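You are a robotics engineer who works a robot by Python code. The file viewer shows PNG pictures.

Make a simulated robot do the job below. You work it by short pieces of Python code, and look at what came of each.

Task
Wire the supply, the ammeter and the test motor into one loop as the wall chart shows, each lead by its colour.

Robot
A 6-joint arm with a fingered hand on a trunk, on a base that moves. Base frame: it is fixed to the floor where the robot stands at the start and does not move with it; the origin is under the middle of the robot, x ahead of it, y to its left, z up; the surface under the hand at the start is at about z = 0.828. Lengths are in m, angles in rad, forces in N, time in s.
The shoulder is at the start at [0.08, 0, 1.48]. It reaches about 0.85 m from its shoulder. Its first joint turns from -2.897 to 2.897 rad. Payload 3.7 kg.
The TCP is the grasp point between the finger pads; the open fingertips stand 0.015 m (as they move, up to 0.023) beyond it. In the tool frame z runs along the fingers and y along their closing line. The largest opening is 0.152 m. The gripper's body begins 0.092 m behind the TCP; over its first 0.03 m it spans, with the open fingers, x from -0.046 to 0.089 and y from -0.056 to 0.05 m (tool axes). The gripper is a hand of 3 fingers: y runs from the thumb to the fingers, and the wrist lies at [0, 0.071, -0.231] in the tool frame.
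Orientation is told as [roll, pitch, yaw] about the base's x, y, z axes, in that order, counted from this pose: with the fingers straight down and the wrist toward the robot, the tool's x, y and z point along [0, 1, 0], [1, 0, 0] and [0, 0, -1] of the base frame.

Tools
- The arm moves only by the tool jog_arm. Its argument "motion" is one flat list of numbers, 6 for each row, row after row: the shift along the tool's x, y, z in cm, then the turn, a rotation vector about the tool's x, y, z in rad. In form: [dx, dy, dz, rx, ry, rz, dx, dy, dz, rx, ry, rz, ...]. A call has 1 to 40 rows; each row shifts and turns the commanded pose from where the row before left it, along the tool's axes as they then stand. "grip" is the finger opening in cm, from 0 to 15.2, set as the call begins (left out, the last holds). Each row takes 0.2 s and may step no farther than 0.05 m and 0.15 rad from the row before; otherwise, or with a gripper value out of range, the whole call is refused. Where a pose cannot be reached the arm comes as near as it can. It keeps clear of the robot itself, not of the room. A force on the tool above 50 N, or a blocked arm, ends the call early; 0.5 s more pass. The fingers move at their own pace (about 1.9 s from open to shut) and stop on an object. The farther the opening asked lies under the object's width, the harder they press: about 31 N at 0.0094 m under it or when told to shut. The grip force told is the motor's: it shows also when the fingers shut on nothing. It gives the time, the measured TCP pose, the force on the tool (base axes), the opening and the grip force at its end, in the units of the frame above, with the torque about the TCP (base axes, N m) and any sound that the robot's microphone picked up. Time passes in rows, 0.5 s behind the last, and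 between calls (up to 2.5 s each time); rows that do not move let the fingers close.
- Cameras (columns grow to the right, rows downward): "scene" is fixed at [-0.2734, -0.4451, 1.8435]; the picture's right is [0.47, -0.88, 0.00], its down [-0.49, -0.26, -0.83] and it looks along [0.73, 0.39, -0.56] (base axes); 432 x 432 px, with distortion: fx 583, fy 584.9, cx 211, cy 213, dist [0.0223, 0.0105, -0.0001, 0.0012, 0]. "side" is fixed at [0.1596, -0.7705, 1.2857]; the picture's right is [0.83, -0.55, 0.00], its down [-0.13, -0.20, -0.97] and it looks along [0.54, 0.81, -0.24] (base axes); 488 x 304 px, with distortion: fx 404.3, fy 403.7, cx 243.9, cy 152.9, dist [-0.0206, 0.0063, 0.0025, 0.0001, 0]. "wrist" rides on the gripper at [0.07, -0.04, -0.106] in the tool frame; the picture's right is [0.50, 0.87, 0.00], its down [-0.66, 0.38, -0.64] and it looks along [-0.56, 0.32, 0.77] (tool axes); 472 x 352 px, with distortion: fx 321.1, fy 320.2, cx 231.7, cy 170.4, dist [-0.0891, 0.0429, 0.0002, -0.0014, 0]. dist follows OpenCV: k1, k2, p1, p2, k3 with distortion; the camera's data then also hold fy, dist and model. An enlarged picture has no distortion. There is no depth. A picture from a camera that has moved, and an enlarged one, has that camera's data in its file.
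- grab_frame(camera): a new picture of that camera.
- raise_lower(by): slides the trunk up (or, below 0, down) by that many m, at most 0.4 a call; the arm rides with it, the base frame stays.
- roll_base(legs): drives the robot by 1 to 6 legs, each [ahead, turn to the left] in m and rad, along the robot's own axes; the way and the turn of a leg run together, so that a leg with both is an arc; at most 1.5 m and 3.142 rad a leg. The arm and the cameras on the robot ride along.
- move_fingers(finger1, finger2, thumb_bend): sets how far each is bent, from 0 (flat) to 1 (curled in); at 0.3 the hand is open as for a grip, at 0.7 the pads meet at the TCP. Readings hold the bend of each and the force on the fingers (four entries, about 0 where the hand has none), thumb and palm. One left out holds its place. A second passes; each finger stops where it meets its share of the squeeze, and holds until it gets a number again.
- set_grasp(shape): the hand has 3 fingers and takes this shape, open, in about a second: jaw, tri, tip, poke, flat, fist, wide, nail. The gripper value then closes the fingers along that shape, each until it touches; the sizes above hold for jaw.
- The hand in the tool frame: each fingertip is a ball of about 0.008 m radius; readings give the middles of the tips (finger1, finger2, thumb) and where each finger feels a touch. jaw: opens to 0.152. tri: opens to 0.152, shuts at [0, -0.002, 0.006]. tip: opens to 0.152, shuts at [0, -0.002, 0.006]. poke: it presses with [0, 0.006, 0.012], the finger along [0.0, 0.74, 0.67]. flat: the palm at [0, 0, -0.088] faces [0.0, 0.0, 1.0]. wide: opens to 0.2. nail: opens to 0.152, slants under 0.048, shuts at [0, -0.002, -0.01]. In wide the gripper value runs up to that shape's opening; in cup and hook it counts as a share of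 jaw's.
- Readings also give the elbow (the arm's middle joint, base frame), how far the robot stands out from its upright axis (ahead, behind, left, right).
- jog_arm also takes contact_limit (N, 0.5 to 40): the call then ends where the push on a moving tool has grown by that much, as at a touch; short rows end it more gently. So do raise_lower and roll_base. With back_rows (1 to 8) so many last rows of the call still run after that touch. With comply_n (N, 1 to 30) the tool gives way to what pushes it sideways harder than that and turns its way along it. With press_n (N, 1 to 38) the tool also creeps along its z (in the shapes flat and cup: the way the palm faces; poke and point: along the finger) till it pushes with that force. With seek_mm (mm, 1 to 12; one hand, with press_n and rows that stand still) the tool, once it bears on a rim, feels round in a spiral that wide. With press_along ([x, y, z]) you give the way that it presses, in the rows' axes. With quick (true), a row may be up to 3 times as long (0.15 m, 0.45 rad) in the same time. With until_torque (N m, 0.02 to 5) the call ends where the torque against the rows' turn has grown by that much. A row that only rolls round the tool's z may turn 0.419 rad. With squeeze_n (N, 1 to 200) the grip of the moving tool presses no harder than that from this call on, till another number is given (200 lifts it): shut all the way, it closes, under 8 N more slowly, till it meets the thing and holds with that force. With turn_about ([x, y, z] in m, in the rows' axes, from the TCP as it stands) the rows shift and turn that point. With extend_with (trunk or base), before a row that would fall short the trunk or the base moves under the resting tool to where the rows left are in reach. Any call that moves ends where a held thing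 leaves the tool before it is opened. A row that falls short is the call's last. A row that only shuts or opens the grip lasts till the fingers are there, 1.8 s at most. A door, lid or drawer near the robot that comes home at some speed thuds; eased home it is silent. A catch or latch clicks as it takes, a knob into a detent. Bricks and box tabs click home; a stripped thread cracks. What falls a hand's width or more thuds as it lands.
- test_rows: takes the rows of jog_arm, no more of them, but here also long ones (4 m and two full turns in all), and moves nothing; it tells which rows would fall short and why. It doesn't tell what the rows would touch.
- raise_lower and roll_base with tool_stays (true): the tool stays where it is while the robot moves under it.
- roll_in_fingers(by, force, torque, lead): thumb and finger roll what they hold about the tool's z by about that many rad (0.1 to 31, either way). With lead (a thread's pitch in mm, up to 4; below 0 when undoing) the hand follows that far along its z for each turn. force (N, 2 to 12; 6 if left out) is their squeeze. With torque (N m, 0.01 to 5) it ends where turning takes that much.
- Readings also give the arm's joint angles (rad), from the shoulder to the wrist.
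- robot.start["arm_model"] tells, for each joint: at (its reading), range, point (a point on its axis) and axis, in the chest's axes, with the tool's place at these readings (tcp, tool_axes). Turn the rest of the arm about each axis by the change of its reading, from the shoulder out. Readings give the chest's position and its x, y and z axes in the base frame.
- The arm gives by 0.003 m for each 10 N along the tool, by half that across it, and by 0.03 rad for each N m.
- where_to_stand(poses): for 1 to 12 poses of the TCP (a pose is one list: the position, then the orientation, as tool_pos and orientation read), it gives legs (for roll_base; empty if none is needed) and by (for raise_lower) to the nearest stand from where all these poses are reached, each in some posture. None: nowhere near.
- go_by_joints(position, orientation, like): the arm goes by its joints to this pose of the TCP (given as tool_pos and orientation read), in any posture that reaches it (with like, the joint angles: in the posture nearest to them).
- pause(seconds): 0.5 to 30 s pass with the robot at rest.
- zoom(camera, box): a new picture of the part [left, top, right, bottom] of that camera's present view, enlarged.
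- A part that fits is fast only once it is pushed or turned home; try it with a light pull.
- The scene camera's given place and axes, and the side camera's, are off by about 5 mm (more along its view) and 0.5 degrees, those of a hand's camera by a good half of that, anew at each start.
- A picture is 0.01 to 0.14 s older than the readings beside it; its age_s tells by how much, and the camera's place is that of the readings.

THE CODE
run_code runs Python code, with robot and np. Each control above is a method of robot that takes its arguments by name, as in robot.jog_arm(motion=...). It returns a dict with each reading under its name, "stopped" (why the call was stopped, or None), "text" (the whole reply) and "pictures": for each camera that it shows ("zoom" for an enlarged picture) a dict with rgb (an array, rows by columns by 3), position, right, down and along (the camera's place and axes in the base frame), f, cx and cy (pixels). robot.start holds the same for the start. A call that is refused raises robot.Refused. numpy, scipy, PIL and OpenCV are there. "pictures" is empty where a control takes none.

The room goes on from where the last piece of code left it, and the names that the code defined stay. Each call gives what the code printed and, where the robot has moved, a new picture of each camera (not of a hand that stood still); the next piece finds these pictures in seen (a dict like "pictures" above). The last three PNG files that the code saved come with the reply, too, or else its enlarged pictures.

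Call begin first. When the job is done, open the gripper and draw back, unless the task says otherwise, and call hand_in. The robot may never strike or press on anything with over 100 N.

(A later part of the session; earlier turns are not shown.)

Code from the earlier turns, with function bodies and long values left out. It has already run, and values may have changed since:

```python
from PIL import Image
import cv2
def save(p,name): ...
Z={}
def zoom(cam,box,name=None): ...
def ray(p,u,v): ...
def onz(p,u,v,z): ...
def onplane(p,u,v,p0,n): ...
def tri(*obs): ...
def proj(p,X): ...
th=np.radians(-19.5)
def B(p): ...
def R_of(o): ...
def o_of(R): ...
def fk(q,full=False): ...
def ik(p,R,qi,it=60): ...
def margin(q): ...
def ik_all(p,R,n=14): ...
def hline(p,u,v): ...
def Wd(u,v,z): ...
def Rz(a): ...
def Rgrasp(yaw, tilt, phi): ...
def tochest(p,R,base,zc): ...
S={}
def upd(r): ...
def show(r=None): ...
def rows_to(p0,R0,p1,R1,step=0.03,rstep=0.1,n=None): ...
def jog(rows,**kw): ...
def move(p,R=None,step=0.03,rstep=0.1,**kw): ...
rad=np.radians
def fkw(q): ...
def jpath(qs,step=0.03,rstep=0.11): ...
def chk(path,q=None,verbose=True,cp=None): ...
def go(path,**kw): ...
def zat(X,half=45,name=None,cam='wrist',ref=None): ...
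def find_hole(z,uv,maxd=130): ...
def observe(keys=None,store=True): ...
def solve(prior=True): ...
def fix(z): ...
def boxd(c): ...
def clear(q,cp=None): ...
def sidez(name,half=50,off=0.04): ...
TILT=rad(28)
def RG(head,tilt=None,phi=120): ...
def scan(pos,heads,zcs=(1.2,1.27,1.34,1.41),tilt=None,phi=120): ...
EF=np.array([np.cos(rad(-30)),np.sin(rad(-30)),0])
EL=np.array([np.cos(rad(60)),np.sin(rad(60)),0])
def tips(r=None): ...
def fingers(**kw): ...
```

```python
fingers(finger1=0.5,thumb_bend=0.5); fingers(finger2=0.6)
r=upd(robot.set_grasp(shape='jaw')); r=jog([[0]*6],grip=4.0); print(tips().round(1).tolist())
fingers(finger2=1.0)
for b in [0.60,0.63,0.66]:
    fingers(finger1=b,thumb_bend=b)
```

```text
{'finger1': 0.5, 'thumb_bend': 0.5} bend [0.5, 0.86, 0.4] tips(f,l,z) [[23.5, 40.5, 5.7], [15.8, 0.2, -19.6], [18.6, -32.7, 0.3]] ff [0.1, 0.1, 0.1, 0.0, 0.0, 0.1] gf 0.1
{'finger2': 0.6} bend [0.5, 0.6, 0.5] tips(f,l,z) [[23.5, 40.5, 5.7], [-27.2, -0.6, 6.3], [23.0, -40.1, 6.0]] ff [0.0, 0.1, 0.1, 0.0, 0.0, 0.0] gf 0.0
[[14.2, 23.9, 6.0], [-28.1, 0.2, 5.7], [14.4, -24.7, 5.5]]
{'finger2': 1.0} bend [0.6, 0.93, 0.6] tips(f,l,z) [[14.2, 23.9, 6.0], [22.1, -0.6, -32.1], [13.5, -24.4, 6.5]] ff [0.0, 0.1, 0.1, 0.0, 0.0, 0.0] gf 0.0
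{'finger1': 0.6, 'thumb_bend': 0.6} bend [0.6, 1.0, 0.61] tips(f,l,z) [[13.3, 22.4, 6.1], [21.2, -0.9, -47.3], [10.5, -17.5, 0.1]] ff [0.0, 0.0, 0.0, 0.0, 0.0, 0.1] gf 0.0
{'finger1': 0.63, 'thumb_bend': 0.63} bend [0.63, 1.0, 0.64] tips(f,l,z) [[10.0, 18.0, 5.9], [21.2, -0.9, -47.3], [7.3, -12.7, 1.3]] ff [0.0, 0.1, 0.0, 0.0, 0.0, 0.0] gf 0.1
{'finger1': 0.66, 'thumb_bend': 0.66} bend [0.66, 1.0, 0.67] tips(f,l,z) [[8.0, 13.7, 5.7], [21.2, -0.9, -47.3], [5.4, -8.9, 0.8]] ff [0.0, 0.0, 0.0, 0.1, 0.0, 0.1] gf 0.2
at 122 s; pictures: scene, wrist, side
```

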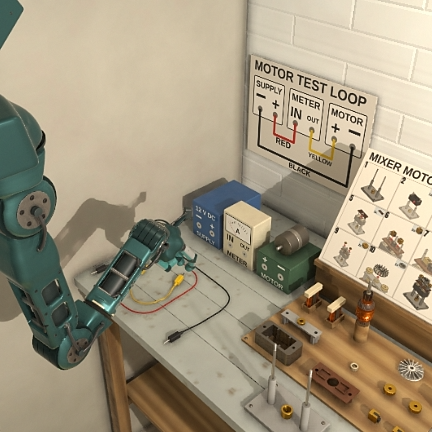

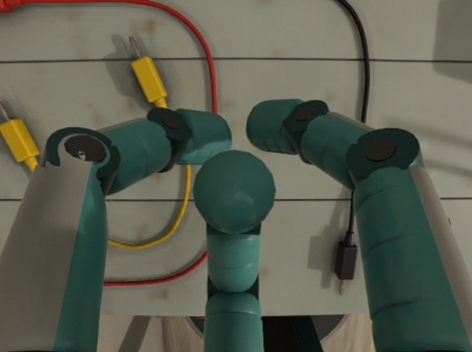

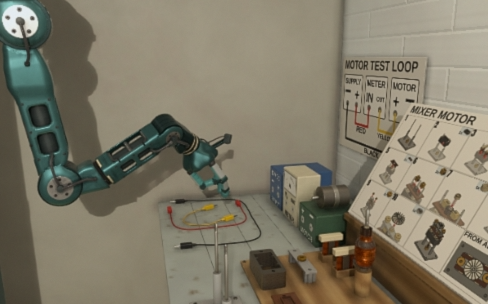

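```python
EZ=np.array([0,0,1.])
def T3(f,l,z): return (f*EF+l*EL+z*EZ)/1000
A1=T3(8.9,16,5.8); A2=T3(6.6,-11.5,0.6); PM=(A1+A2)/2
def Gtool(tilt):
    el=(A1-A2)/np.linalg.norm(A1-A2); x=np.cos(rad(tilt))*EF+np.sin(rad(tilt))*EZ; x-=el*(x@el); x/=np.linalg.norm(x)
    y=-el; return np.c_[x,y,np.cross(x,y)]
def pose(pin,head,tilt=28):
    R=Rz(th+rad(head))@Gtool(tilt).T
    return np.array(pin)-R@PM,R
def pinch_now(): return S['p']+S['R']@PM
def tipsw(): return np.array([B(S['p']+S['R']@np.array(t)) for t in S['r']['fingertips']])
def still(n=2):
    return jog([[0]*6]*n)
fingers(finger1=0.645,thumb_bend=0.64)
go([pose(Wd(0.62,0.31,0.86),0)]); print(tipsw())
r=move(S['p']-[0,0,0.012]); 
r=move(S['p']-[0,0,0.028],step=0.001,contact_limit=2.0); show(); print(tipsw(),B(pinch_now()),r['finger forces'])
r=still(3); show(); print(tipsw(),B(pinch_now()),r['finger forces'])
sidez('t1',45,0.02)
```

```text
{'finger1': 0.645, 'thumb_bend': 0.64} bend [0.64, 1.0, 0.65] tips(f,l,z) [[9.4, 16.9, 5.3], [21.2, -0.9, -47.3], [7.6, -13.1, 1.6]] ff [0.0, 0.0, 0.0, 0.0, 0.0, 0.0] gf 0.1
ok margin 0.53 wall 0.150 cam-box top 0.083 palm sing 0.96 q [-0.15 -0.02  0.    1.86  0.33 -0.96  2.13]
uvz [0.6114 0.3123 0.8571] o [0.492, 0.123, -2.529] F [-0.1, -0.8, -0.2] mean None grip 0.0148 0.0 q [-0.147, -0.024, 0.0, 1.859, 0.337, -0.953, 2.117]
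[[0.6195 0.2941 0.859 ]
 [0.6091 0.3203 0.9083]
 [0.6208 0.3242 0.8576]]
STOPPED: stopped in row 22: the force on the tool changed by as much as was asked; the commanded pose now lies on the row's line, as far along as the tool got
uvz [0.6114 0.3135 0.8298] o [0.493, 0.123, -2.527] F [0.3, 0.3, 2.7] mean None grip 0.0141 0.5 q [-0.154, -0.03, 0.0, 1.756, 0.358, -0.845, 2.077]
[[0.6199 0.2951 0.8301]
 [0.609  0.3215 0.881 ]
 [0.619  0.3236 0.8312]] [0.6193 0.3101 0.8309] [2.3, 0.0, 0.0, 0.0, 0.0, 0.0]
uvz [0.6116 0.3136 0.8295] o [0.493, 0.126, -2.528] F [-0.8, 1.2, 3.3] mean [-0.4, 0.25, 1.79] grip 0.0143 0.8 q [-0.154, -0.03, 0.0, 1.756, 0.36, -0.845, 2.075]
[[0.6198 0.2946 0.83  ]
 [0.6091 0.3216 0.8807]
 [0.6183 0.3247 0.8322]] [0.6195 0.3102 0.8306] [2.0, 0.0, 0.0, 0.1, 0.1, 0.0]
at 130 s; pictures: scene, wrist, side, t1.png
```

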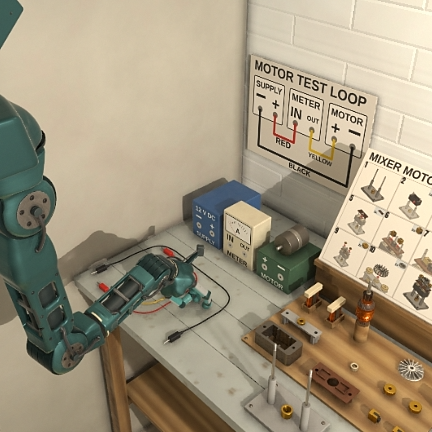

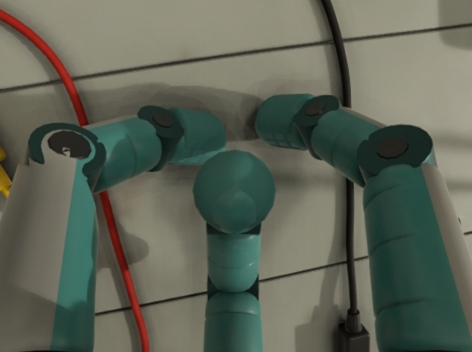

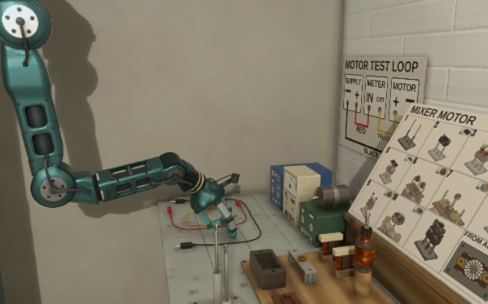

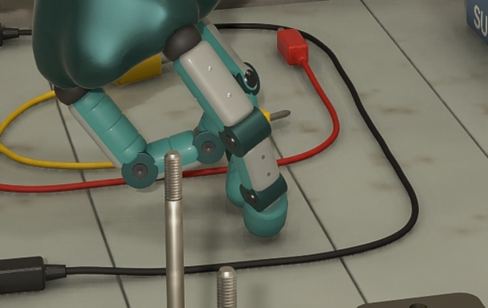

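```python
ZT=0.822; ZA=ZT+0.006
def plug_pts():
    box=np.array([[x,y,z] for x in (-.015,.015) for y in (-.006,.006) for z in (-.006,.006)])
    a=np.linspace(0,2*np.pi,12,endpoint=False)
    ring=lambda x,r:np.c_[np.full(12,x),r*np.cos(a),r*np.sin(a)]
    return box,np.r_[ring(-.015,.0045),ring(-.025,.003)],np.r_[ring(.015,.002),ring(.030,.002),ring(.033,.001)]
def projn(z,X):
    d=X-z['position']; w=d@z['along']
    if 'dist' in z: return np.array([proj(z,x) for x in X])
    return np.c_[z['cx']+z['f']*(d@z['right'])/w,z['cy']+z['f']*(d@z['down'])/w]
def overlay(z,c,R,name,extra=[],sc=2):
    im=cv2.resize(z['rgb'],None,fx=sc,fy=sc,interpolation=cv2.INTER_CUBIC)
    if c is not None:
        for P in plug_pts():
            uv=(projn(z,c+P@R.T)+0.5)*sc-0.5
            cv2.polylines(im,[np.round(cv2.convexHull(uv.astype(np.float32))*16).astype(np.int32)],True,(0,255,255),1,cv2.LINE_AA,4)
    for X in extra:
        u,v=(projn(z,np.array([X]))[0]+0.5)*sc-0.5; cv2.drawMarker(im,(int(round(u)),int(round(v))),(255,0,255),cv2.MARKER_CROSS,14,1)
    Image.fromarray(im).save(name+'.png')
def cmask(rgb,col):
    h=cv2.cvtColor(cv2.GaussianBlur(rgb,(0,0),1.0),cv2.COLOR_RGB2HSV).astype(int)
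    if col=='y': return (h[...,0]>15)&(h[...,0]<32)&(h[...,1]>150)
    if col=='r': return ((h[...,0]<10)|(h[...,0]>170))&(h[...,1]>130)
    return (h[...,2]<72)&(h[...,1]<90)
def sil(z,c,R):
    im=np.zeros(z['rgb'].shape[:2],np.uint8)
    for P in plug_pts()[:2]:
        cv2.fillConvexPoly(im,np.round(cv2.convexHull(projn(z,c+P@R.T).astype(np.float32))*16).astype(np.int32),255,cv2.LINE_AA,4)
    return im/255.
from scipy.optimize import minimize
def fitplug(z,col,c0,head0,name=None):
    m=cmask(z['rgb'],col).astype(np.float32); x=np.zeros(3)
    def PR(x): return np.array([c0[0]+x[0]*1e-3,c0[1]+x[1]*1e-3,ZA]),Rz(th+rad(head0+x[2]*2))
    for bl,st in [(12,4),(3,1),(1,0.4)]:
        mb=cv2.GaussianBlur(m,(0,0),bl)
        f=lambda x:-(sil(z,*PR(x))*(mb-0.35)).sum()
        x=minimize(f,x,method='Nelder-Mead',options=dict(initial_simplex=np.r_[[x],x+st*np.eye(3)],xatol=0.03,fatol=1)).x
    c,R=PR(x); s=sil(z,c,R); print('plug',B(c),'head %.1f'%(head0+2*x[2]),'cover %.2f'%((s*m).sum()/s.sum()))
    if name: overlay(z,c,R,name)
    return c,head0+2*x[2]
def wz(X,half=60,name=None):
    z=fix(zat(X,half)); 
    if name: Z[name]=z; save(z,name+'.png')
    return z
move(S['p']+[0,0,0.05])
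fingers(finger1=0.55,thumb_bend=0.53)
c=Wd(0.637,0.417,ZA); h=22
go([pose(c+[0,0,0.05]-0.02*(Rz(th+rad(h))[:,0]),h)])
z=wz(c,60); c,h=fitplug(z,'y',c,h,'fit')
```

```text
{'finger1': 0.55, 'thumb_bend': 0.53} bend [0.55, 1.0, 0.41] tips(f,l,z) [[18.5, 31.8, 5.7], [21.2, -0.9, -47.3], [16.3, -27.6, 1.5]] ff [0.1, 0.0, 0.1, 0.2, 0.0, 0.0] gf 0.0
ok margin 0.65 wall 0.154 palm top 0.102 palm sing 1.04 q [-0.28  0.05  0.    1.84  0.52 -1.11  1.9 ]
uvz [0.6107 0.4087 0.8759] o [0.489, 0.117, -2.156] F [-0.1, 0.0, 0.3] mean None grip 0.0444 0.0 q [-0.288, 0.056, 0.0, 1.836, 0.506, -1.103, 1.909]
plug [0.6362 0.4171 0.828 ] head 22.8 cover 0.97
at 133 s; pictures: scene, wrist, side, fit.png
```

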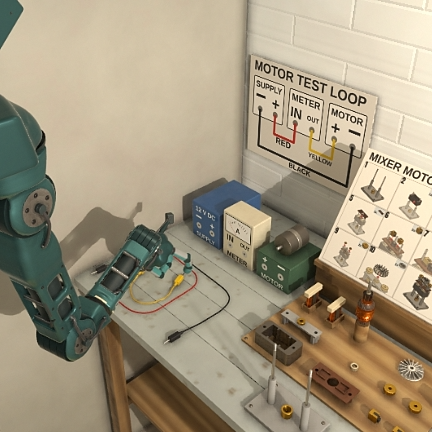

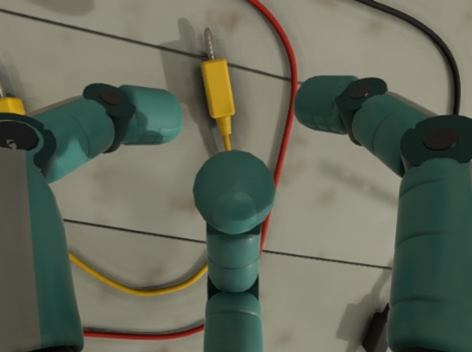

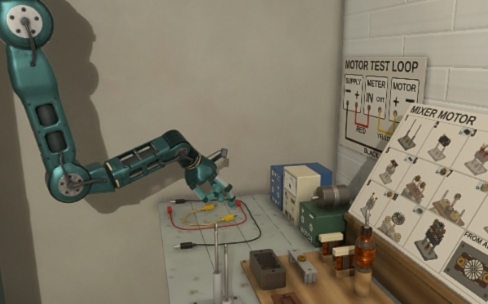

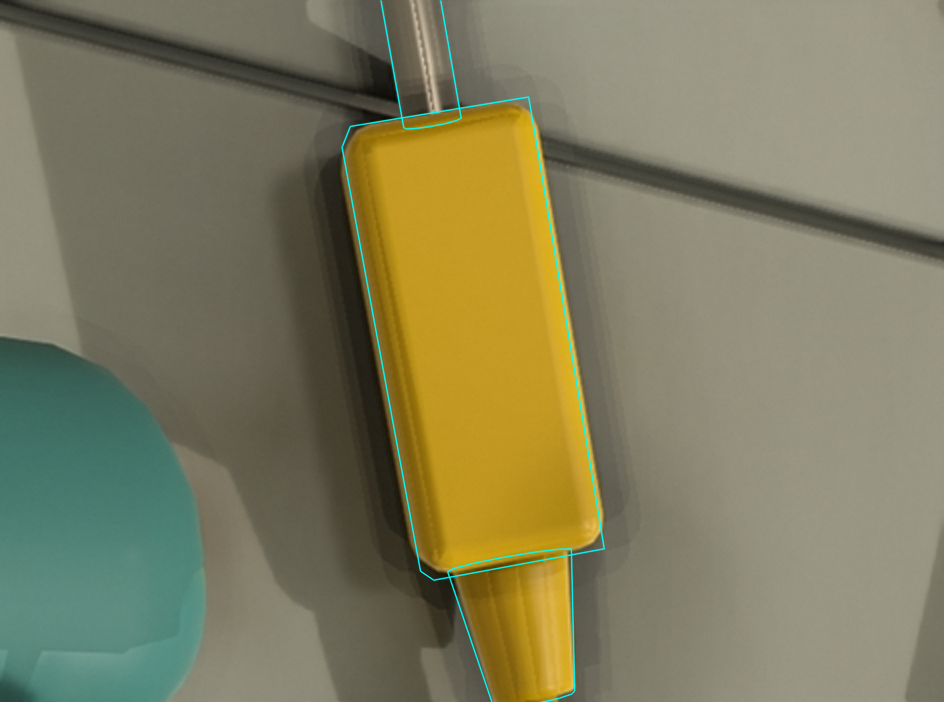

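```python
def hd(h): return Rz(th+rad(h))[:,0]
def settle(p,R,tol=0.0004,n=2):
    for i in range(n):
        if np.linalg.norm(S['p']-p)<tol: break
        move(p,R)
fingers(finger1=0.605,thumb_bend=0.59)
g=c-0.003*hd(h); g[2]=0.8312
go([pose(g+[0,0,0.015],h)])
p,R=pose(g,h); r=move(p,R,step=0.002,contact_limit=3.0); show(); print(B(pinch_now()),B(g),tipsw())
fingers(finger1=0.635,thumb_bend=0.625); print(tipsw())
z=wz(c,90); overlay(z,c,Rz(th+rad(h)),'fit'); sidez('t1',45,0.02)
```

```text
{'finger1': 0.605, 'thumb_bend': 0.59} bend [0.6, 1.0, 0.6] tips(f,l,z) [[13.5, 24.1, 5.9], [21.2, -0.9, -47.3], [11.7, -18.7, 0.0]] ff [0.0, 0.0, 0.0, 0.0, 0.1, 0.0] gf 0.1
ok margin 0.89 wall 0.144 cam-box top 0.070 palm sing 1.00 q [-0.28  0.09  0.    1.68  0.57 -1.    1.81]
uvz [0.6255 0.4162 0.8434] o [0.493, 0.121, -2.129] F [-1.2, 0.8, 0.6] mean None grip 0.0281 0.1 q [-0.283, 0.091, 0.0, 1.672, 0.572, -1.0, 1.801]
uvz [0.6234 0.416  0.8311] o [0.485, 0.128, -2.138] F [0.1, 0.5, -0.6] mean None grip 0.0281 0.1 q [-0.283, 0.086, 0.0, 1.63, 0.59, -0.96, 1.782]
[0.632  0.4158 0.8322] [0.6334 0.4159 0.8312] [[0.6432 0.3963 0.8351]
 [0.6185 0.4221 0.8823]
 [0.629  0.4378 0.8334]]
{'finger1': 0.635, 'thumb_bend': 0.625} bend [0.63, 1.0, 0.63] tips(f,l,z) [[10.8, 19.1, 5.5], [21.2, -0.9, -47.3], [8.5, -14.8, 1.2]] ff [0.0, 0.0, 0.1, 0.1, 0.1, 0.1] gf 0.0
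[[0.6396 0.4003 0.8334]
 [0.6185 0.4221 0.8821]
 [0.6278 0.4325 0.832 ]]
at 138 s; pictures: scene, wrist, side, fit.png, t1.png
```

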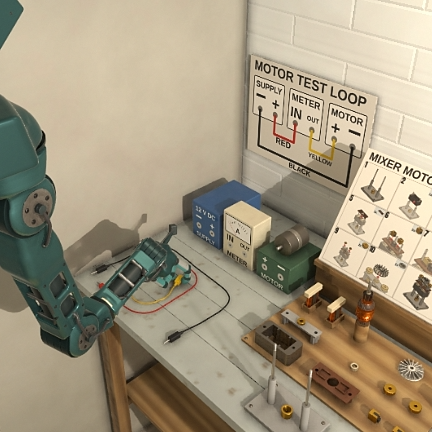

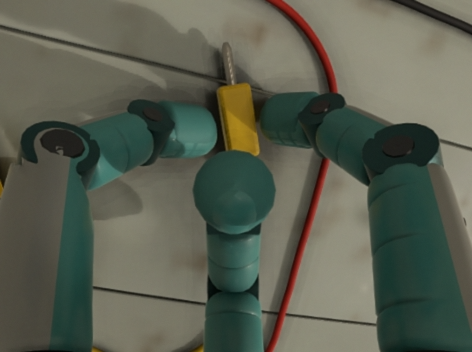

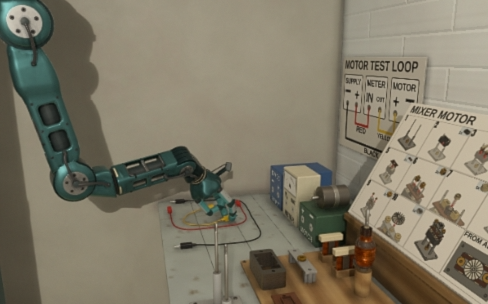

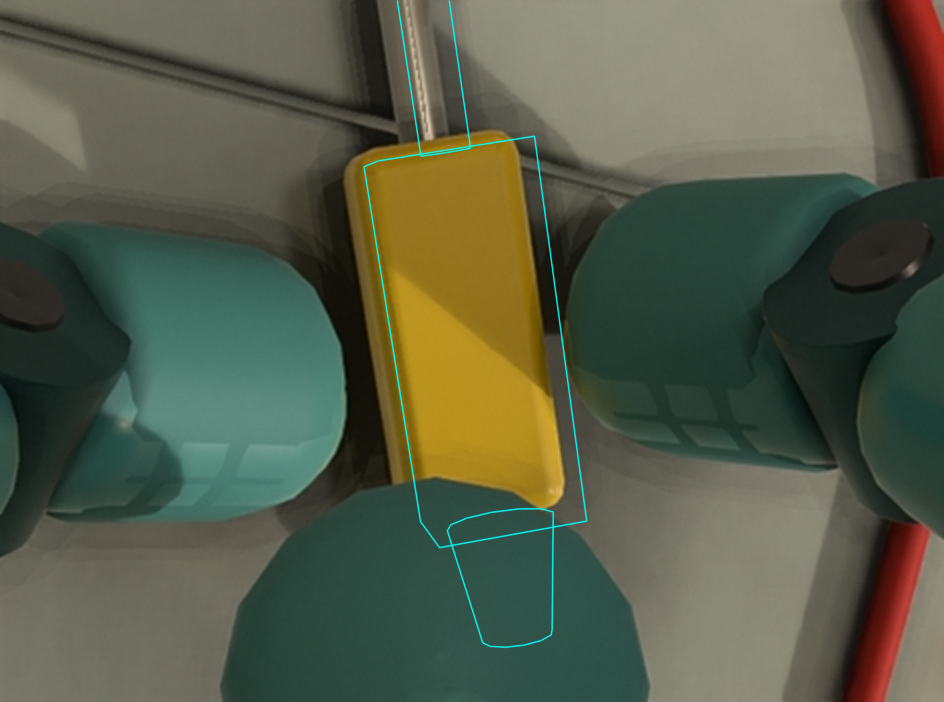

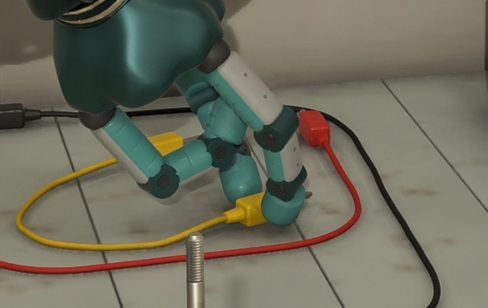

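```python
def shift(d,n=None,step=0.002,**kw):
    d=np.array(d,float); n=n or max(1,int(np.ceil(np.linalg.norm(d)/step)))
    return jog([np.r_[100*S['R'].T@d/n,0,0,0]]*n,**kw)
r=shift([0,0,-0.004],step=0.0004,contact_limit=1.5); show(); print(tipsw(),r['finger forces'])
r=shift([0,0,0.001]); print(tipsw(),r['finger forces'])
fingers(finger1=0.72,thumb_bend=0.72); r=still(3); show(); print(r['text']); print(tips(),tipsw())
z=wz(c,90); overlay(z,c,Rz(th+rad(h)),'fit'); sidez('t1',45,0.02)
```

```text
STOPPED: stopped in row 10: the force on the tool changed by as much as was asked; the commanded pose now lies on the row's line, as far along as the tool got
uvz [0.6252 0.4163 0.828 ] o [0.485, 0.128, -2.138] F [1.0, -0.1, 1.1] mean None grip 0.0177 0.2 q [-0.283, 0.084, 0.0, 1.623, 0.593, -0.951, 1.775]
[[0.6404 0.4016 0.8292]
 [0.6203 0.4224 0.8792]
 [0.6272 0.4306 0.8328]] [1.0, 0.1, 0.1, 0.1, 0.0, 0.0]
[[0.6399 0.4015 0.8327]
 [0.6183 0.4229 0.8813]
 [0.6265 0.4324 0.833 ]] [0.0, 0.0, 0.1, 0.1, 0.1, 0.0]
{'finger1': 0.72, 'thumb_bend': 0.72} bend [0.71, 1.0, 0.79] tips(f,l,z) [[3.8, 5.9, 4.8], [20.6, -1.5, -47.7], [-4.4, 8.0, -12.2]] ff [3.0, 0.0, 0.0, 0.1, 7.1, 0.0] gf 4.8
STOPPED: stopped in row 2: the held thing left the tool; the commanded pose is now the measured one
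uvz [0.6262 0.4158 0.8391] o [0.497, 0.13, -2.137] F [-1.2, -1.6, 4.7] mean [0.43, -1.88, 9.53] grip 0.0004 0.1 q [-0.281, 0.089, 0.0, 1.649, 0.581, -0.969, 1.787]
clock: 143.4
tool_pos: [0.7291, 0.1829, 0.8391]
orientation: [0.497, 0.13, -2.137]
contact_force: [-1.2, -1.6, 4.7]
mean force: [0.43, -1.88, 9.53]
wrist_torque: [-0.03, 0.07, -0.01]
grip_width: 0.0004
gripper_force: 0.1
shape: fingers
bend: [0.69, 1.0, 0.73]
finger forces: [0.0, 0.1, 0.0, 0.0, 0.0, 0.0]
fingertips: [[0.0067, 0.0038, 0.008], [0.0171, -0.0116, -0.0477], [0.0008, 0.0005, -0.0053]]
joint angles: [-0.281, 0.089, 0.0, 1.649, 0.581, -0.969, 1.787]
elbow: [0.3241, 0.1764, 1.0207]
joints allow a turn about the tool's z of: [0.698, -5.236]
trunk travel left (down, up): [-0.719, 0.121]
robot x, y, heading: [0.1811, 0.2054, -0.334]
stands out: [0.557, 0.268, 0.304, 0.304]
chest position: [0.1797, 0.2059, 1.3585]
chest axes: [[0.9436, -0.331, 0.0006], [0.331, 0.9436, 0.0001], [-0.0006, 0.0001, 1.0]]
stopped in row 2: the held thing left the tool; the commanded pose is now the measured one
[[  3.9024   6.6409   8.    ]
 [ 20.609   -1.4959 -47.7   ]
 [  0.4428   0.833   -5.3   ]] [[0.635  0.4104 0.8348]
 [0.6198 0.4224 0.8903]
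 [0.6242 0.4151 0.844 ]]
at 143 s; pictures: scene, wrist, side, fit.png, t1.png
```

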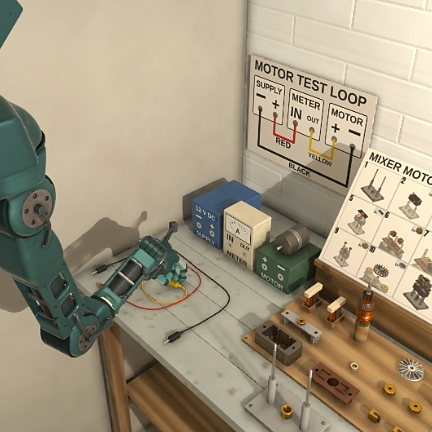

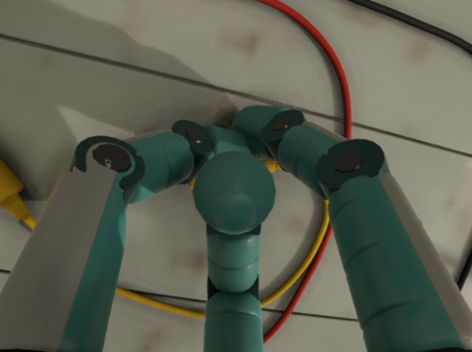

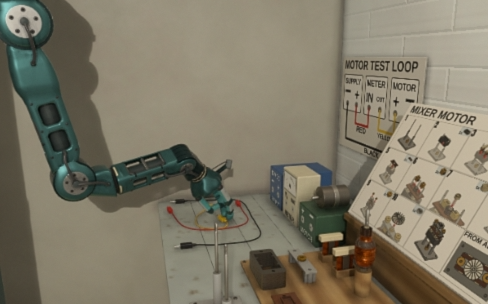

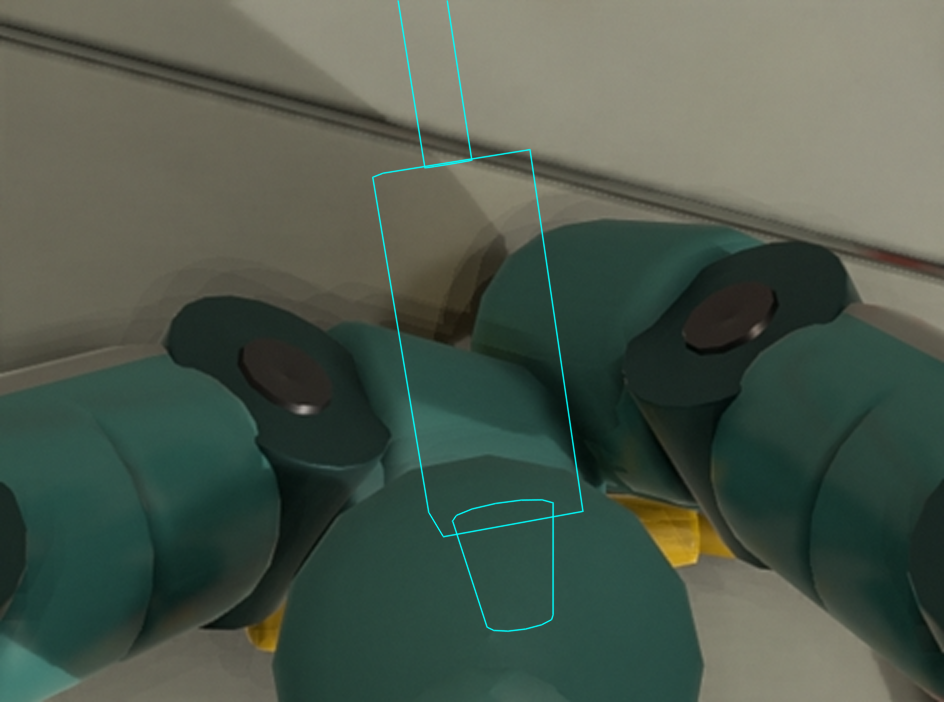

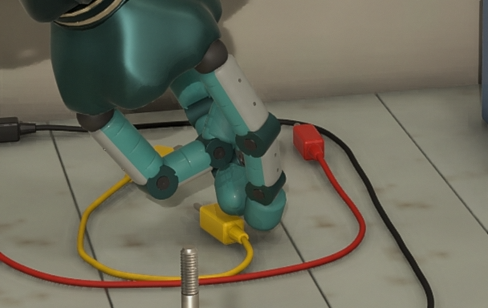

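```python
shift([0,0,0.06],step=0.008)
fingers(finger1=0.55,thumb_bend=0.55,finger2=0.55)
fingers(finger1=0.60,thumb_bend=0.67,finger2=0.55)
fingers(finger2=1.0); still(2); print(tips().round(1).tolist())
for b in [0.63,0.66,0.60]: fingers(finger1=b)
sidez('t1',45,0.02); show()
```

```text
{'finger1': 0.55, 'thumb_bend': 0.55, 'finger2': 0.55} bend [0.55, 0.69, 0.55] tips(f,l,z) [[18.4, 31.3, 5.8], [-17.5, -0.2, -3.3], [14.8, -25.4, 2.0]] ff [0.0, 0.1, 0.0, 0.0, 0.0, 0.0] gf 0.1
{'finger1': 0.6, 'thumb_bend': 0.67, 'finger2': 0.55} bend [0.6, 0.55, 0.67] tips(f,l,z) [[13.6, 24.1, 5.8], [-36.9, -0.4, 6.4], [7.0, -12.8, 6.9]] ff [0.0, 0.1, 0.1, 0.0, 0.1, 0.1] gf 0.1
{'finger2': 1.0} bend [0.6, 0.88, 0.67] tips(f,l,z) [[13.6, 24.1, 5.8], [16.2, 0.3, -23.9], [7.0, -12.8, 6.9]] ff [0.0, 0.0, 0.1, 0.0, 0.0, 0.0] gf 0.1
[[13.6, 24.1, 5.8], [21.2, -0.3, -47.0], [6.2, -10.8, 4.8]]
{'finger1': 0.63} bend [0.63, 1.0, 0.68] tips(f,l,z) [[11.8, 18.8, 5.8], [21.2, -0.3, -47.0], [4.0, -7.6, -0.4]] ff [0.1, 0.1, 0.0, 0.0, 0.0, 0.0] gf 0.0
{'finger1': 0.66} bend [0.66, 1.0, 0.68] tips(f,l,z) [[8.9, 14.0, 5.8], [21.2, -0.3, -47.0], [4.0, -7.6, -0.4]] ff [0.0, 0.0, 0.0, 0.0, 0.0, 0.0] gf 0.1
{'finger1': 0.6} bend [0.6, 1.0, 0.68] tips(f,l,z) [[13.7, 24.5, 6.3], [21.2, -0.3, -47.0], [4.0, -7.6, -0.4]] ff [0.1, 0.0, 0.1, 0.1, 0.0, 0.1] gf 0.1
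uvz [0.6253 0.4166 0.8938] o [0.496, 0.128, -2.138] F [0.3, -0.6, -0.4] mean [-0.13, 0.11, 0.16] grip 0.0178 0.1 q [-0.283, 0.11, 0.0, 1.838, 0.518, -1.148, 1.916]
at 153 s; pictures: scene, wrist, side, t1.png
```

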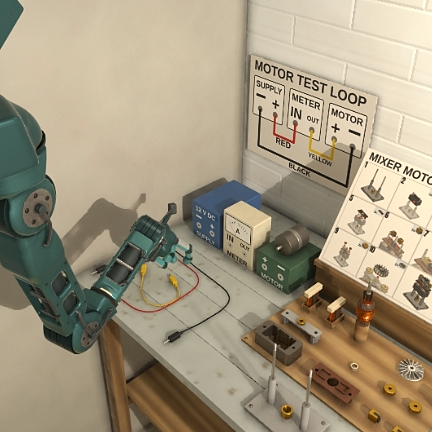

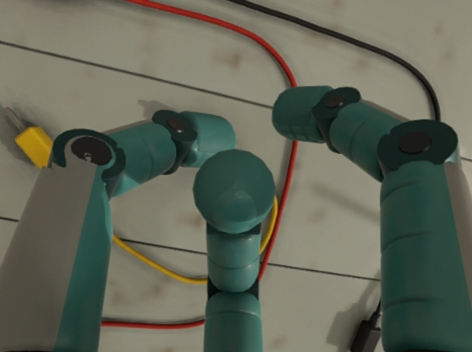

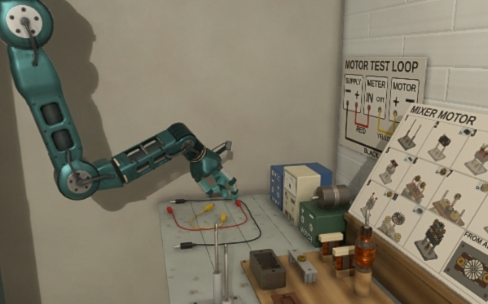

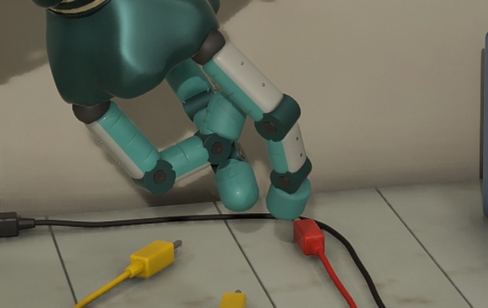

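```python
shift([0,0,0.03],step=0.01)
def fq(**kw):
    robot.move_fingers(**kw); r=upd(robot.pause(seconds=1.0)); t=np.array(r['fingertips'])
    print(kw,'bend',r['bend'],'(r,z)',[(round(1000*float(x[:2]@d),1),round(1000*float(x[2]),1)) for x,d in zip(t,[(.866,.5),(-.866,.5),(0,-1)])],r['finger forces']); return r
fq(finger1=0.58,thumb_bend=0.58,finger2=0.58)
for b in [0.78,0.81,0.83,0.85,0.87,0.9]: fq(finger2=b)
fq(finger2=0.58)
for b in [0.8,0.85,0.9,1.0]: fq(finger1=b)
fq(finger1=0.58)
for b in [0.8,0.85,0.9,1.0]: fq(thumb_bend=b)
sidez('t1',45,0.02)
```

```text
{'finger1': 0.58, 'thumb_bend': 0.58, 'finger2': 0.58} bend [0.57, 0.57, 0.57] (r,z) [(33.5, 6.2), (32.7, 5.8), (33.5, 5.7)] [0.0, 0.1, 0.0, 0.0, 0.0, 0.1]
{'finger2': 0.78} bend [0.57, 0.78, 0.57] (r,z) [(33.5, 6.2), (-4.9, -5.2), (33.5, 5.7)] [0.0, 0.1, 0.1, 0.0, 0.1, 0.0]
{'finger2': 0.81} bend [0.57, 0.81, 0.57] (r,z) [(33.5, 6.2), (-10.2, -10.9), (33.5, 5.7)] [0.0, 0.1, 0.0, 0.0, 0.1, 0.0]
{'finger2': 0.83} bend [0.57, 0.83, 0.57] (r,z) [(33.5, 6.2), (-11.5, -14.2), (33.5, 5.7)] [0.0, 0.1, 0.0, 0.0, 0.0, 0.0]
{'finger2': 0.85} bend [0.57, 0.85, 0.57] (r,z) [(33.5, 6.2), (-14.1, -18.5), (33.5, 5.7)] [0.1, 0.0, 0.1, 0.1, 0.0, 0.0]
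{'finger2': 0.87} bend [0.57, 0.87, 0.58] (r,z) [(33.5, 6.2), (-15.7, -22.1), (24.9, -0.4)] [0.0, 0.1, 0.0, 0.1, 0.1, 0.0]
{'finger2': 0.9} bend [0.57, 0.9, 0.58] (r,z) [(33.5, 6.2), (-18.0, -26.7), (24.9, -0.4)] [0.0, 0.0, 0.1, 0.0, 0.0, 0.1]
{'finger2': 0.58} bend [0.57, 0.57, 0.57] (r,z) [(33.5, 6.2), (32.7, 6.3), (32.3, 5.8)] [0.0, 0.0, 0.1, 0.0, 0.0, 0.0]
{'finger1': 0.8} bend [0.8, 0.57, 0.57] (r,z) [(-7.7, -9.3), (32.7, 6.3), (32.3, 5.8)] [0.0, 0.0, 0.0, 0.0, 0.0, 0.0]
{'finger1': 0.85} bend [0.85, 0.57, 0.57] (r,z) [(-13.0, -18.3), (32.7, 6.3), (32.3, 5.8)] [0.0, 0.1, 0.0, 0.1, 0.0, 0.0]
{'finger1': 0.9} bend [0.9, 0.57, 0.58] (r,z) [(-18.1, -27.8), (32.7, 6.3), (25.3, 0.4)] [0.0, 0.0, 0.0, 0.1, 0.0, 0.1]
{'finger1': 1.0} bend [1.0, 0.57, 0.58] (r,z) [(-22.1, -46.8), (32.7, 6.3), (25.4, 0.5)] [0.1, 0.0, 0.0, 0.1, 0.1, 0.0]
{'finger1': 0.58} bend [0.57, 0.57, 0.57] (r,z) [(32.3, 6.0), (32.7, 6.3), (32.5, 6.6)] [0.0, 0.0, 0.0, 0.1, 0.0, 0.1]
{'thumb_bend': 0.8} bend [0.57, 0.57, 0.83] (r,z) [(32.3, 6.0), (32.7, 6.3), (-12.6, -13.2)] [0.0, 0.0, 0.0, 0.0, 0.0, 0.1]
{'thumb_bend': 0.85} bend [0.57, 0.57, 0.89] (r,z) [(32.3, 6.0), (32.7, 6.3), (-17.2, -18.3)] [0.1, 0.1, 0.0, 0.0, 0.0, 0.0]
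{'thumb_bend': 0.9} bend [0.57, 0.57, 0.91] (r,z) [(32.3, 6.0), (32.7, 6.3), (-22.4, -22.5)] [0.0, 0.0, 0.0, 0.0, 0.0, 0.0]
{'thumb_bend': 1.0} bend [0.57, 0.57, 1.0] (r,z) [(32.3, 6.0), (32.7, 6.3), (-30.4, -40.1)] [0.0, 0.1, 0.1, 0.1, 0.0, 0.0]
at 188 s; pictures: scene, wrist, side, t1.png
```

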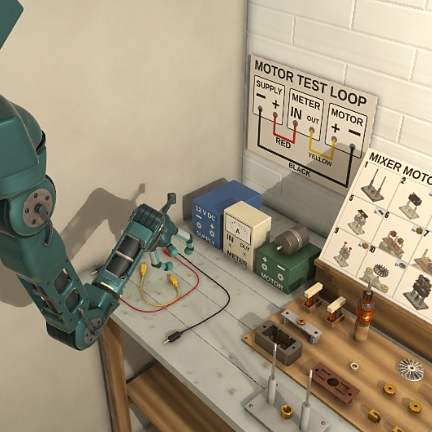

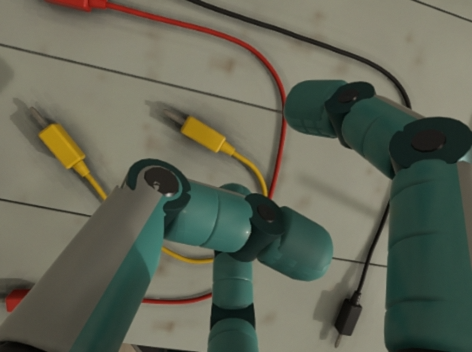

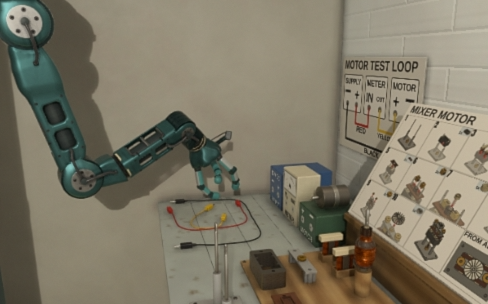

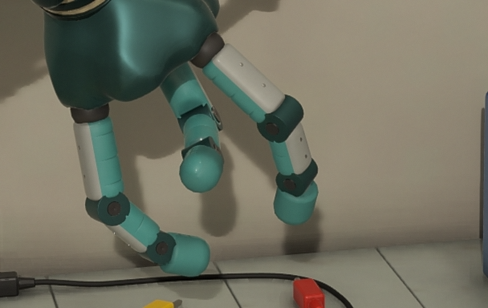

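```python
fq(thumb_bend=0.5); fq(finger1=0.5,finger2=0.5)
A1=T3(8.3,14.3,5.8); A2=T3(8.3,-14.3,5.8); PM=(A1+A2)/2
go([pose(Wd(0.585,0.47,0.92),25)])
ref=fix(robot.grab_frame(camera='wrist')['pictures']['wrist']); save(ref,'ref.png')
v=fix(seen['wrist'])
c2=onz(v,205,135,ZA); c1=onz(v,62,147,ZA); print(B(c1),B(c2))
c2,h2=fitplug(wz(c2,60),'y',c2,82,'fit2'); c1,h1=fitplug(wz(c1,60),'y',c1,48,'fit1')
```

```text
{'thumb_bend': 0.5} bend [0.57, 0.57, 0.5] (r,z) [(32.3, 6.0), (32.7, 6.3), (45.8, 5.9)] [0.0, 0.0, 0.1, 0.1, 0.0, 0.0]
{'finger1': 0.5, 'finger2': 0.5} bend [0.5, 0.5, 0.5] (r,z) [(46.3, 6.1), (45.9, 5.7), (45.8, 5.9)] [0.0, 0.1, 0.0, 0.0, 0.1, 0.0]
ok margin 0.59 wall 0.122 palm top 0.147 palm sing 1.27 q [-0.31  0.07  0.    1.97  0.71 -1.3   1.89]
uvz [0.5757 0.4647 0.9216] o [0.432, 0.238, -1.948] F [0.3, 0.4, 0.6] mean None grip 0.0648 0.0 q [-0.312, 0.07, 0.0, 1.974, 0.714, -1.295, 1.888]
[0.5938 0.5169 0.828 ] [0.6232 0.4236 0.828 ]
plug [0.6233 0.4262 0.828 ] head 68.5 cover 0.51
plug [0.5948 0.518  0.828 ] head 48.8 cover 0.97
at 194 s; pictures: scene, wrist, side, ref.png, fit2.png, fit1.png
```

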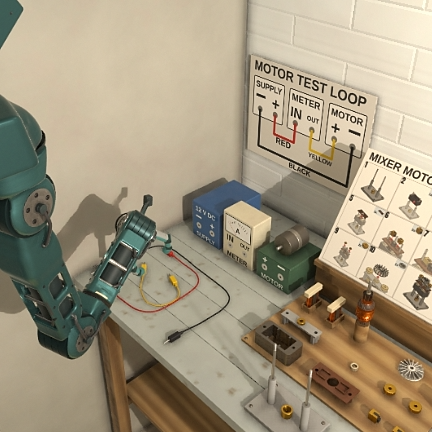

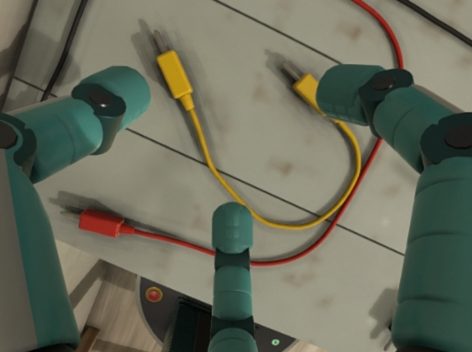

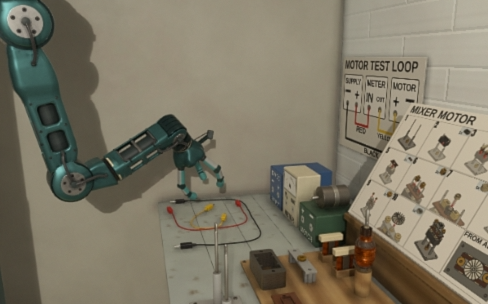

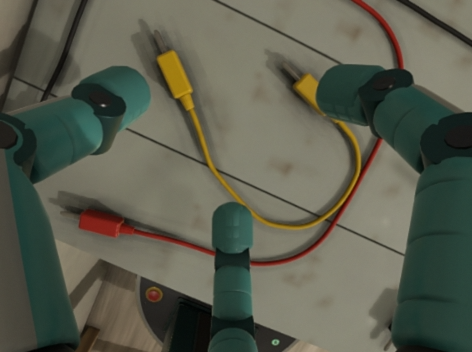

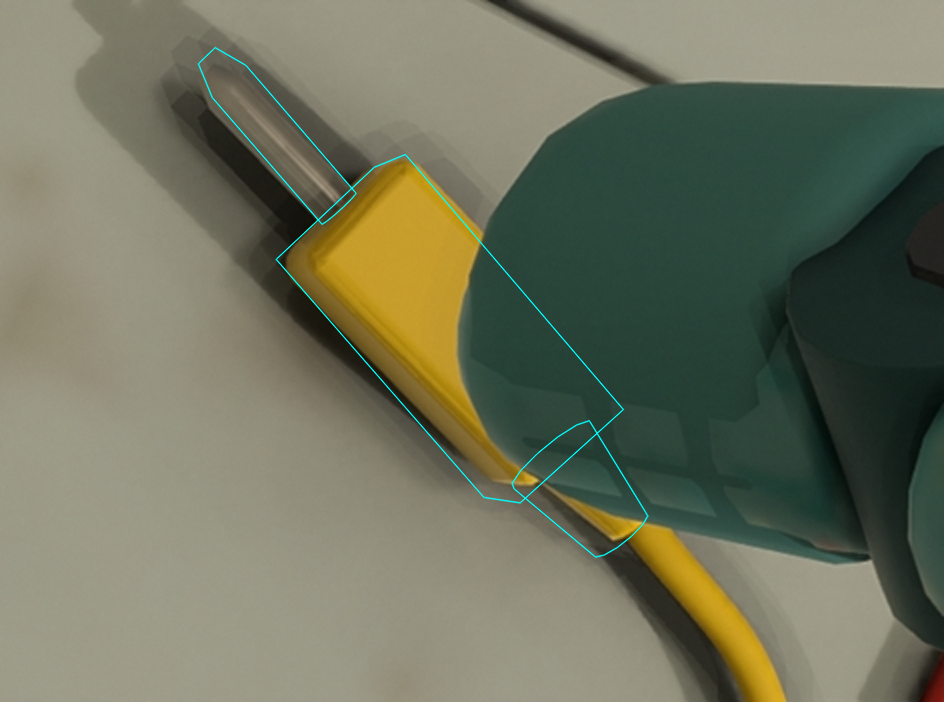

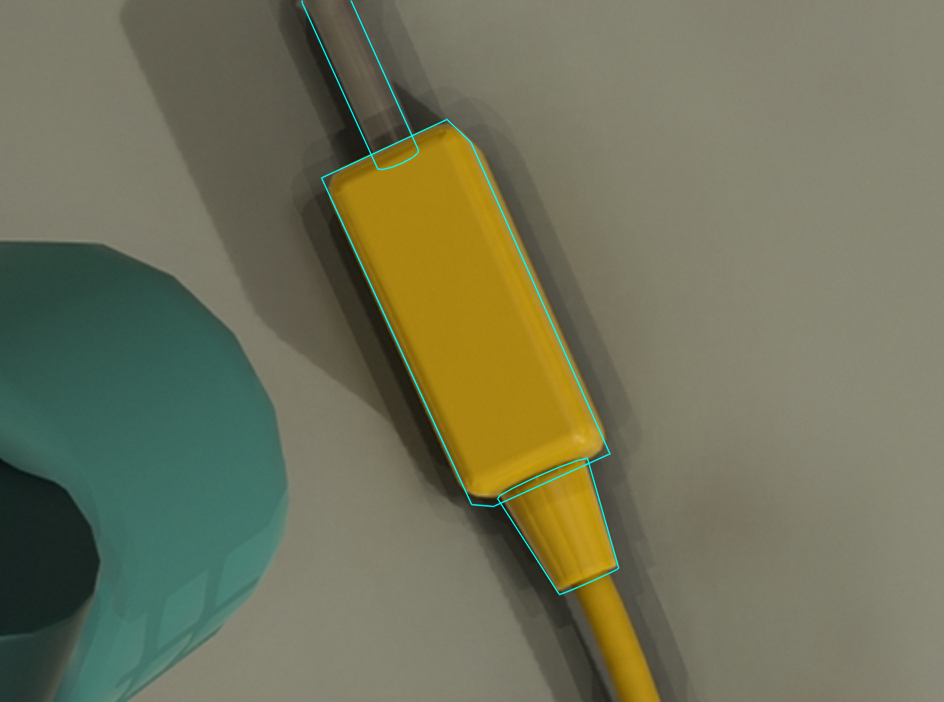

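```python
for c_,h_ in [(c1,49),(c2,70)]:
    for dz in [0,0.05,0.1]:
        cp=S['cp']+[0,0,dz]
        print(h_,dz,end=' '); chk([pose(c_+[0,0,0.07],h_),pose(c_+[0,0,0.003],h_)],cp=cp)
```

```text
49 0 ok margin 0.50 wall 0.074 cam top 0.058 palm sing 1.33 q [-0.29  0.24  0.    1.41  0.98 -1.36  1.3 ]
49 0.05 ok margin 0.61 wall 0.074 cam top 0.058 palm sing 1.25 q [-0.29  0.26  0.    1.18  1.03 -1.25  1.12]
49 0.1 ok margin 0.69 wall 0.074 cam top 0.058 palm sing 1.13 q [-0.29  0.34  0.    0.86  1.12 -1.13  0.89]
70 0 ok margin 0.04 wall 0.128 wrist-box top 0.058 palm sing 1.36 q [-0.02  0.48  0.    1.02  0.98 -1.82  0.83]
70 0.05 ok margin 0.14 wall 0.128 wrist-box top 0.058 palm sing 1.35 q [-0.02  0.56  0.    0.68  0.94 -1.67  0.61]
70 0.1 IK fails at [0.6198 0.4167 0.8546] [-0.0194  0.7518  0.      0.1596  0.9343 -1.4695  0.347 ]
at 194 s; pictures: none, as the robot has not moved
```

```python
def approach(c,h,col,tilt=28,back=0.003,fit=True):
    go([pose(c+[0,0,0.06]-0.02*hd(h),h,tilt)])
    robot.move_fingers(finger1=0.56,thumb_bend=0.56,finger2=0.6); upd(robot.pause(seconds=0.5))
    if fit: c,h=fitplug(wz(c,70),col,c,h,'fit')
    robot.move_fingers(finger1=0.605,thumb_bend=0.605,finger2=0.845); upd(robot.pause(seconds=0.5))
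    g=c-back*hd(h); g[2]=0.8305
    go([pose(g+[0,0,0.015],h,tilt)])
    r=move(*pose(g+[0,0,0.001],h,tilt),step=0.002,contact_limit=3.0); print('pinch',B(pinch_now()),'want',B(g))
    fingers(finger1=0.64,thumb_bend=0.64)
    r=shift([0,0,-0.005],step=0.0004,contact_limit=1.2); print(tipsw(),r['finger forces'],B(pinch_now()))
    return c,h
c,h=approach(c1,h1,'y')
z=wz(c,100); overlay(z,c,Rz(th+rad(h)),'fit2'); sidez('t1',45,0.02)
```

```text
ok margin 0.49 wall 0.089 cam top 0.115 palm sing 1.33 q [-0.26  0.19  0.    1.69  0.96 -1.51  1.48]
uvz [0.5741 0.4955 0.8896] o [0.431, 0.237, -1.528] F [-0.1, 0.0, 0.0] mean None grip 0.0648 0.1 q [-0.265, 0.192, 0.0, 1.689, 0.963, -1.513, 1.478]
plug [0.5938 0.516  0.828 ] head 48.7 cover 0.97
ok margin 0.55 wall 0.078 cam top 0.073 palm sing 1.40 q [-0.29  0.22  0.    1.49  0.97 -1.4   1.35]
uvz [0.5847 0.5069 0.8459] o [0.43, 0.238, -1.53] F [0.0, 0.2, 0.1] mean None grip 0.0317 0.1 q [-0.286, 0.222, 0.0, 1.482, 0.974, -1.396, 1.344]
pinch [0.5938 0.5135 0.8309] want [0.5918 0.5138 0.8305]
{'finger1': 0.64, 'thumb_bend': 0.64} bend [0.64, 0.84, 0.64] tips(f,l,z) [[9.7, 16.7, 5.9], [12.9, -1.1, -15.6], [9.5, -17.3, 6.5]] ff [0.0, 0.1, 0.1, 0.1, 0.0, 0.0] gf 0.1
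STOPPED: stopped in row 7: the force on the tool changed by as much as was asked; the commanded pose now lies on the row's line, as far along as the tool got
[[0.606  0.5037 0.8311]
 [0.5886 0.5113 0.8517]
 [0.5815 0.5276 0.8306]] [0.0, 0.0, 0.0, 0.0, 0.0, 0.1] [0.5934 0.5151 0.8307]
at 204 s; pictures: scene, wrist, side, fit.png, fit2.png, t1.png
```

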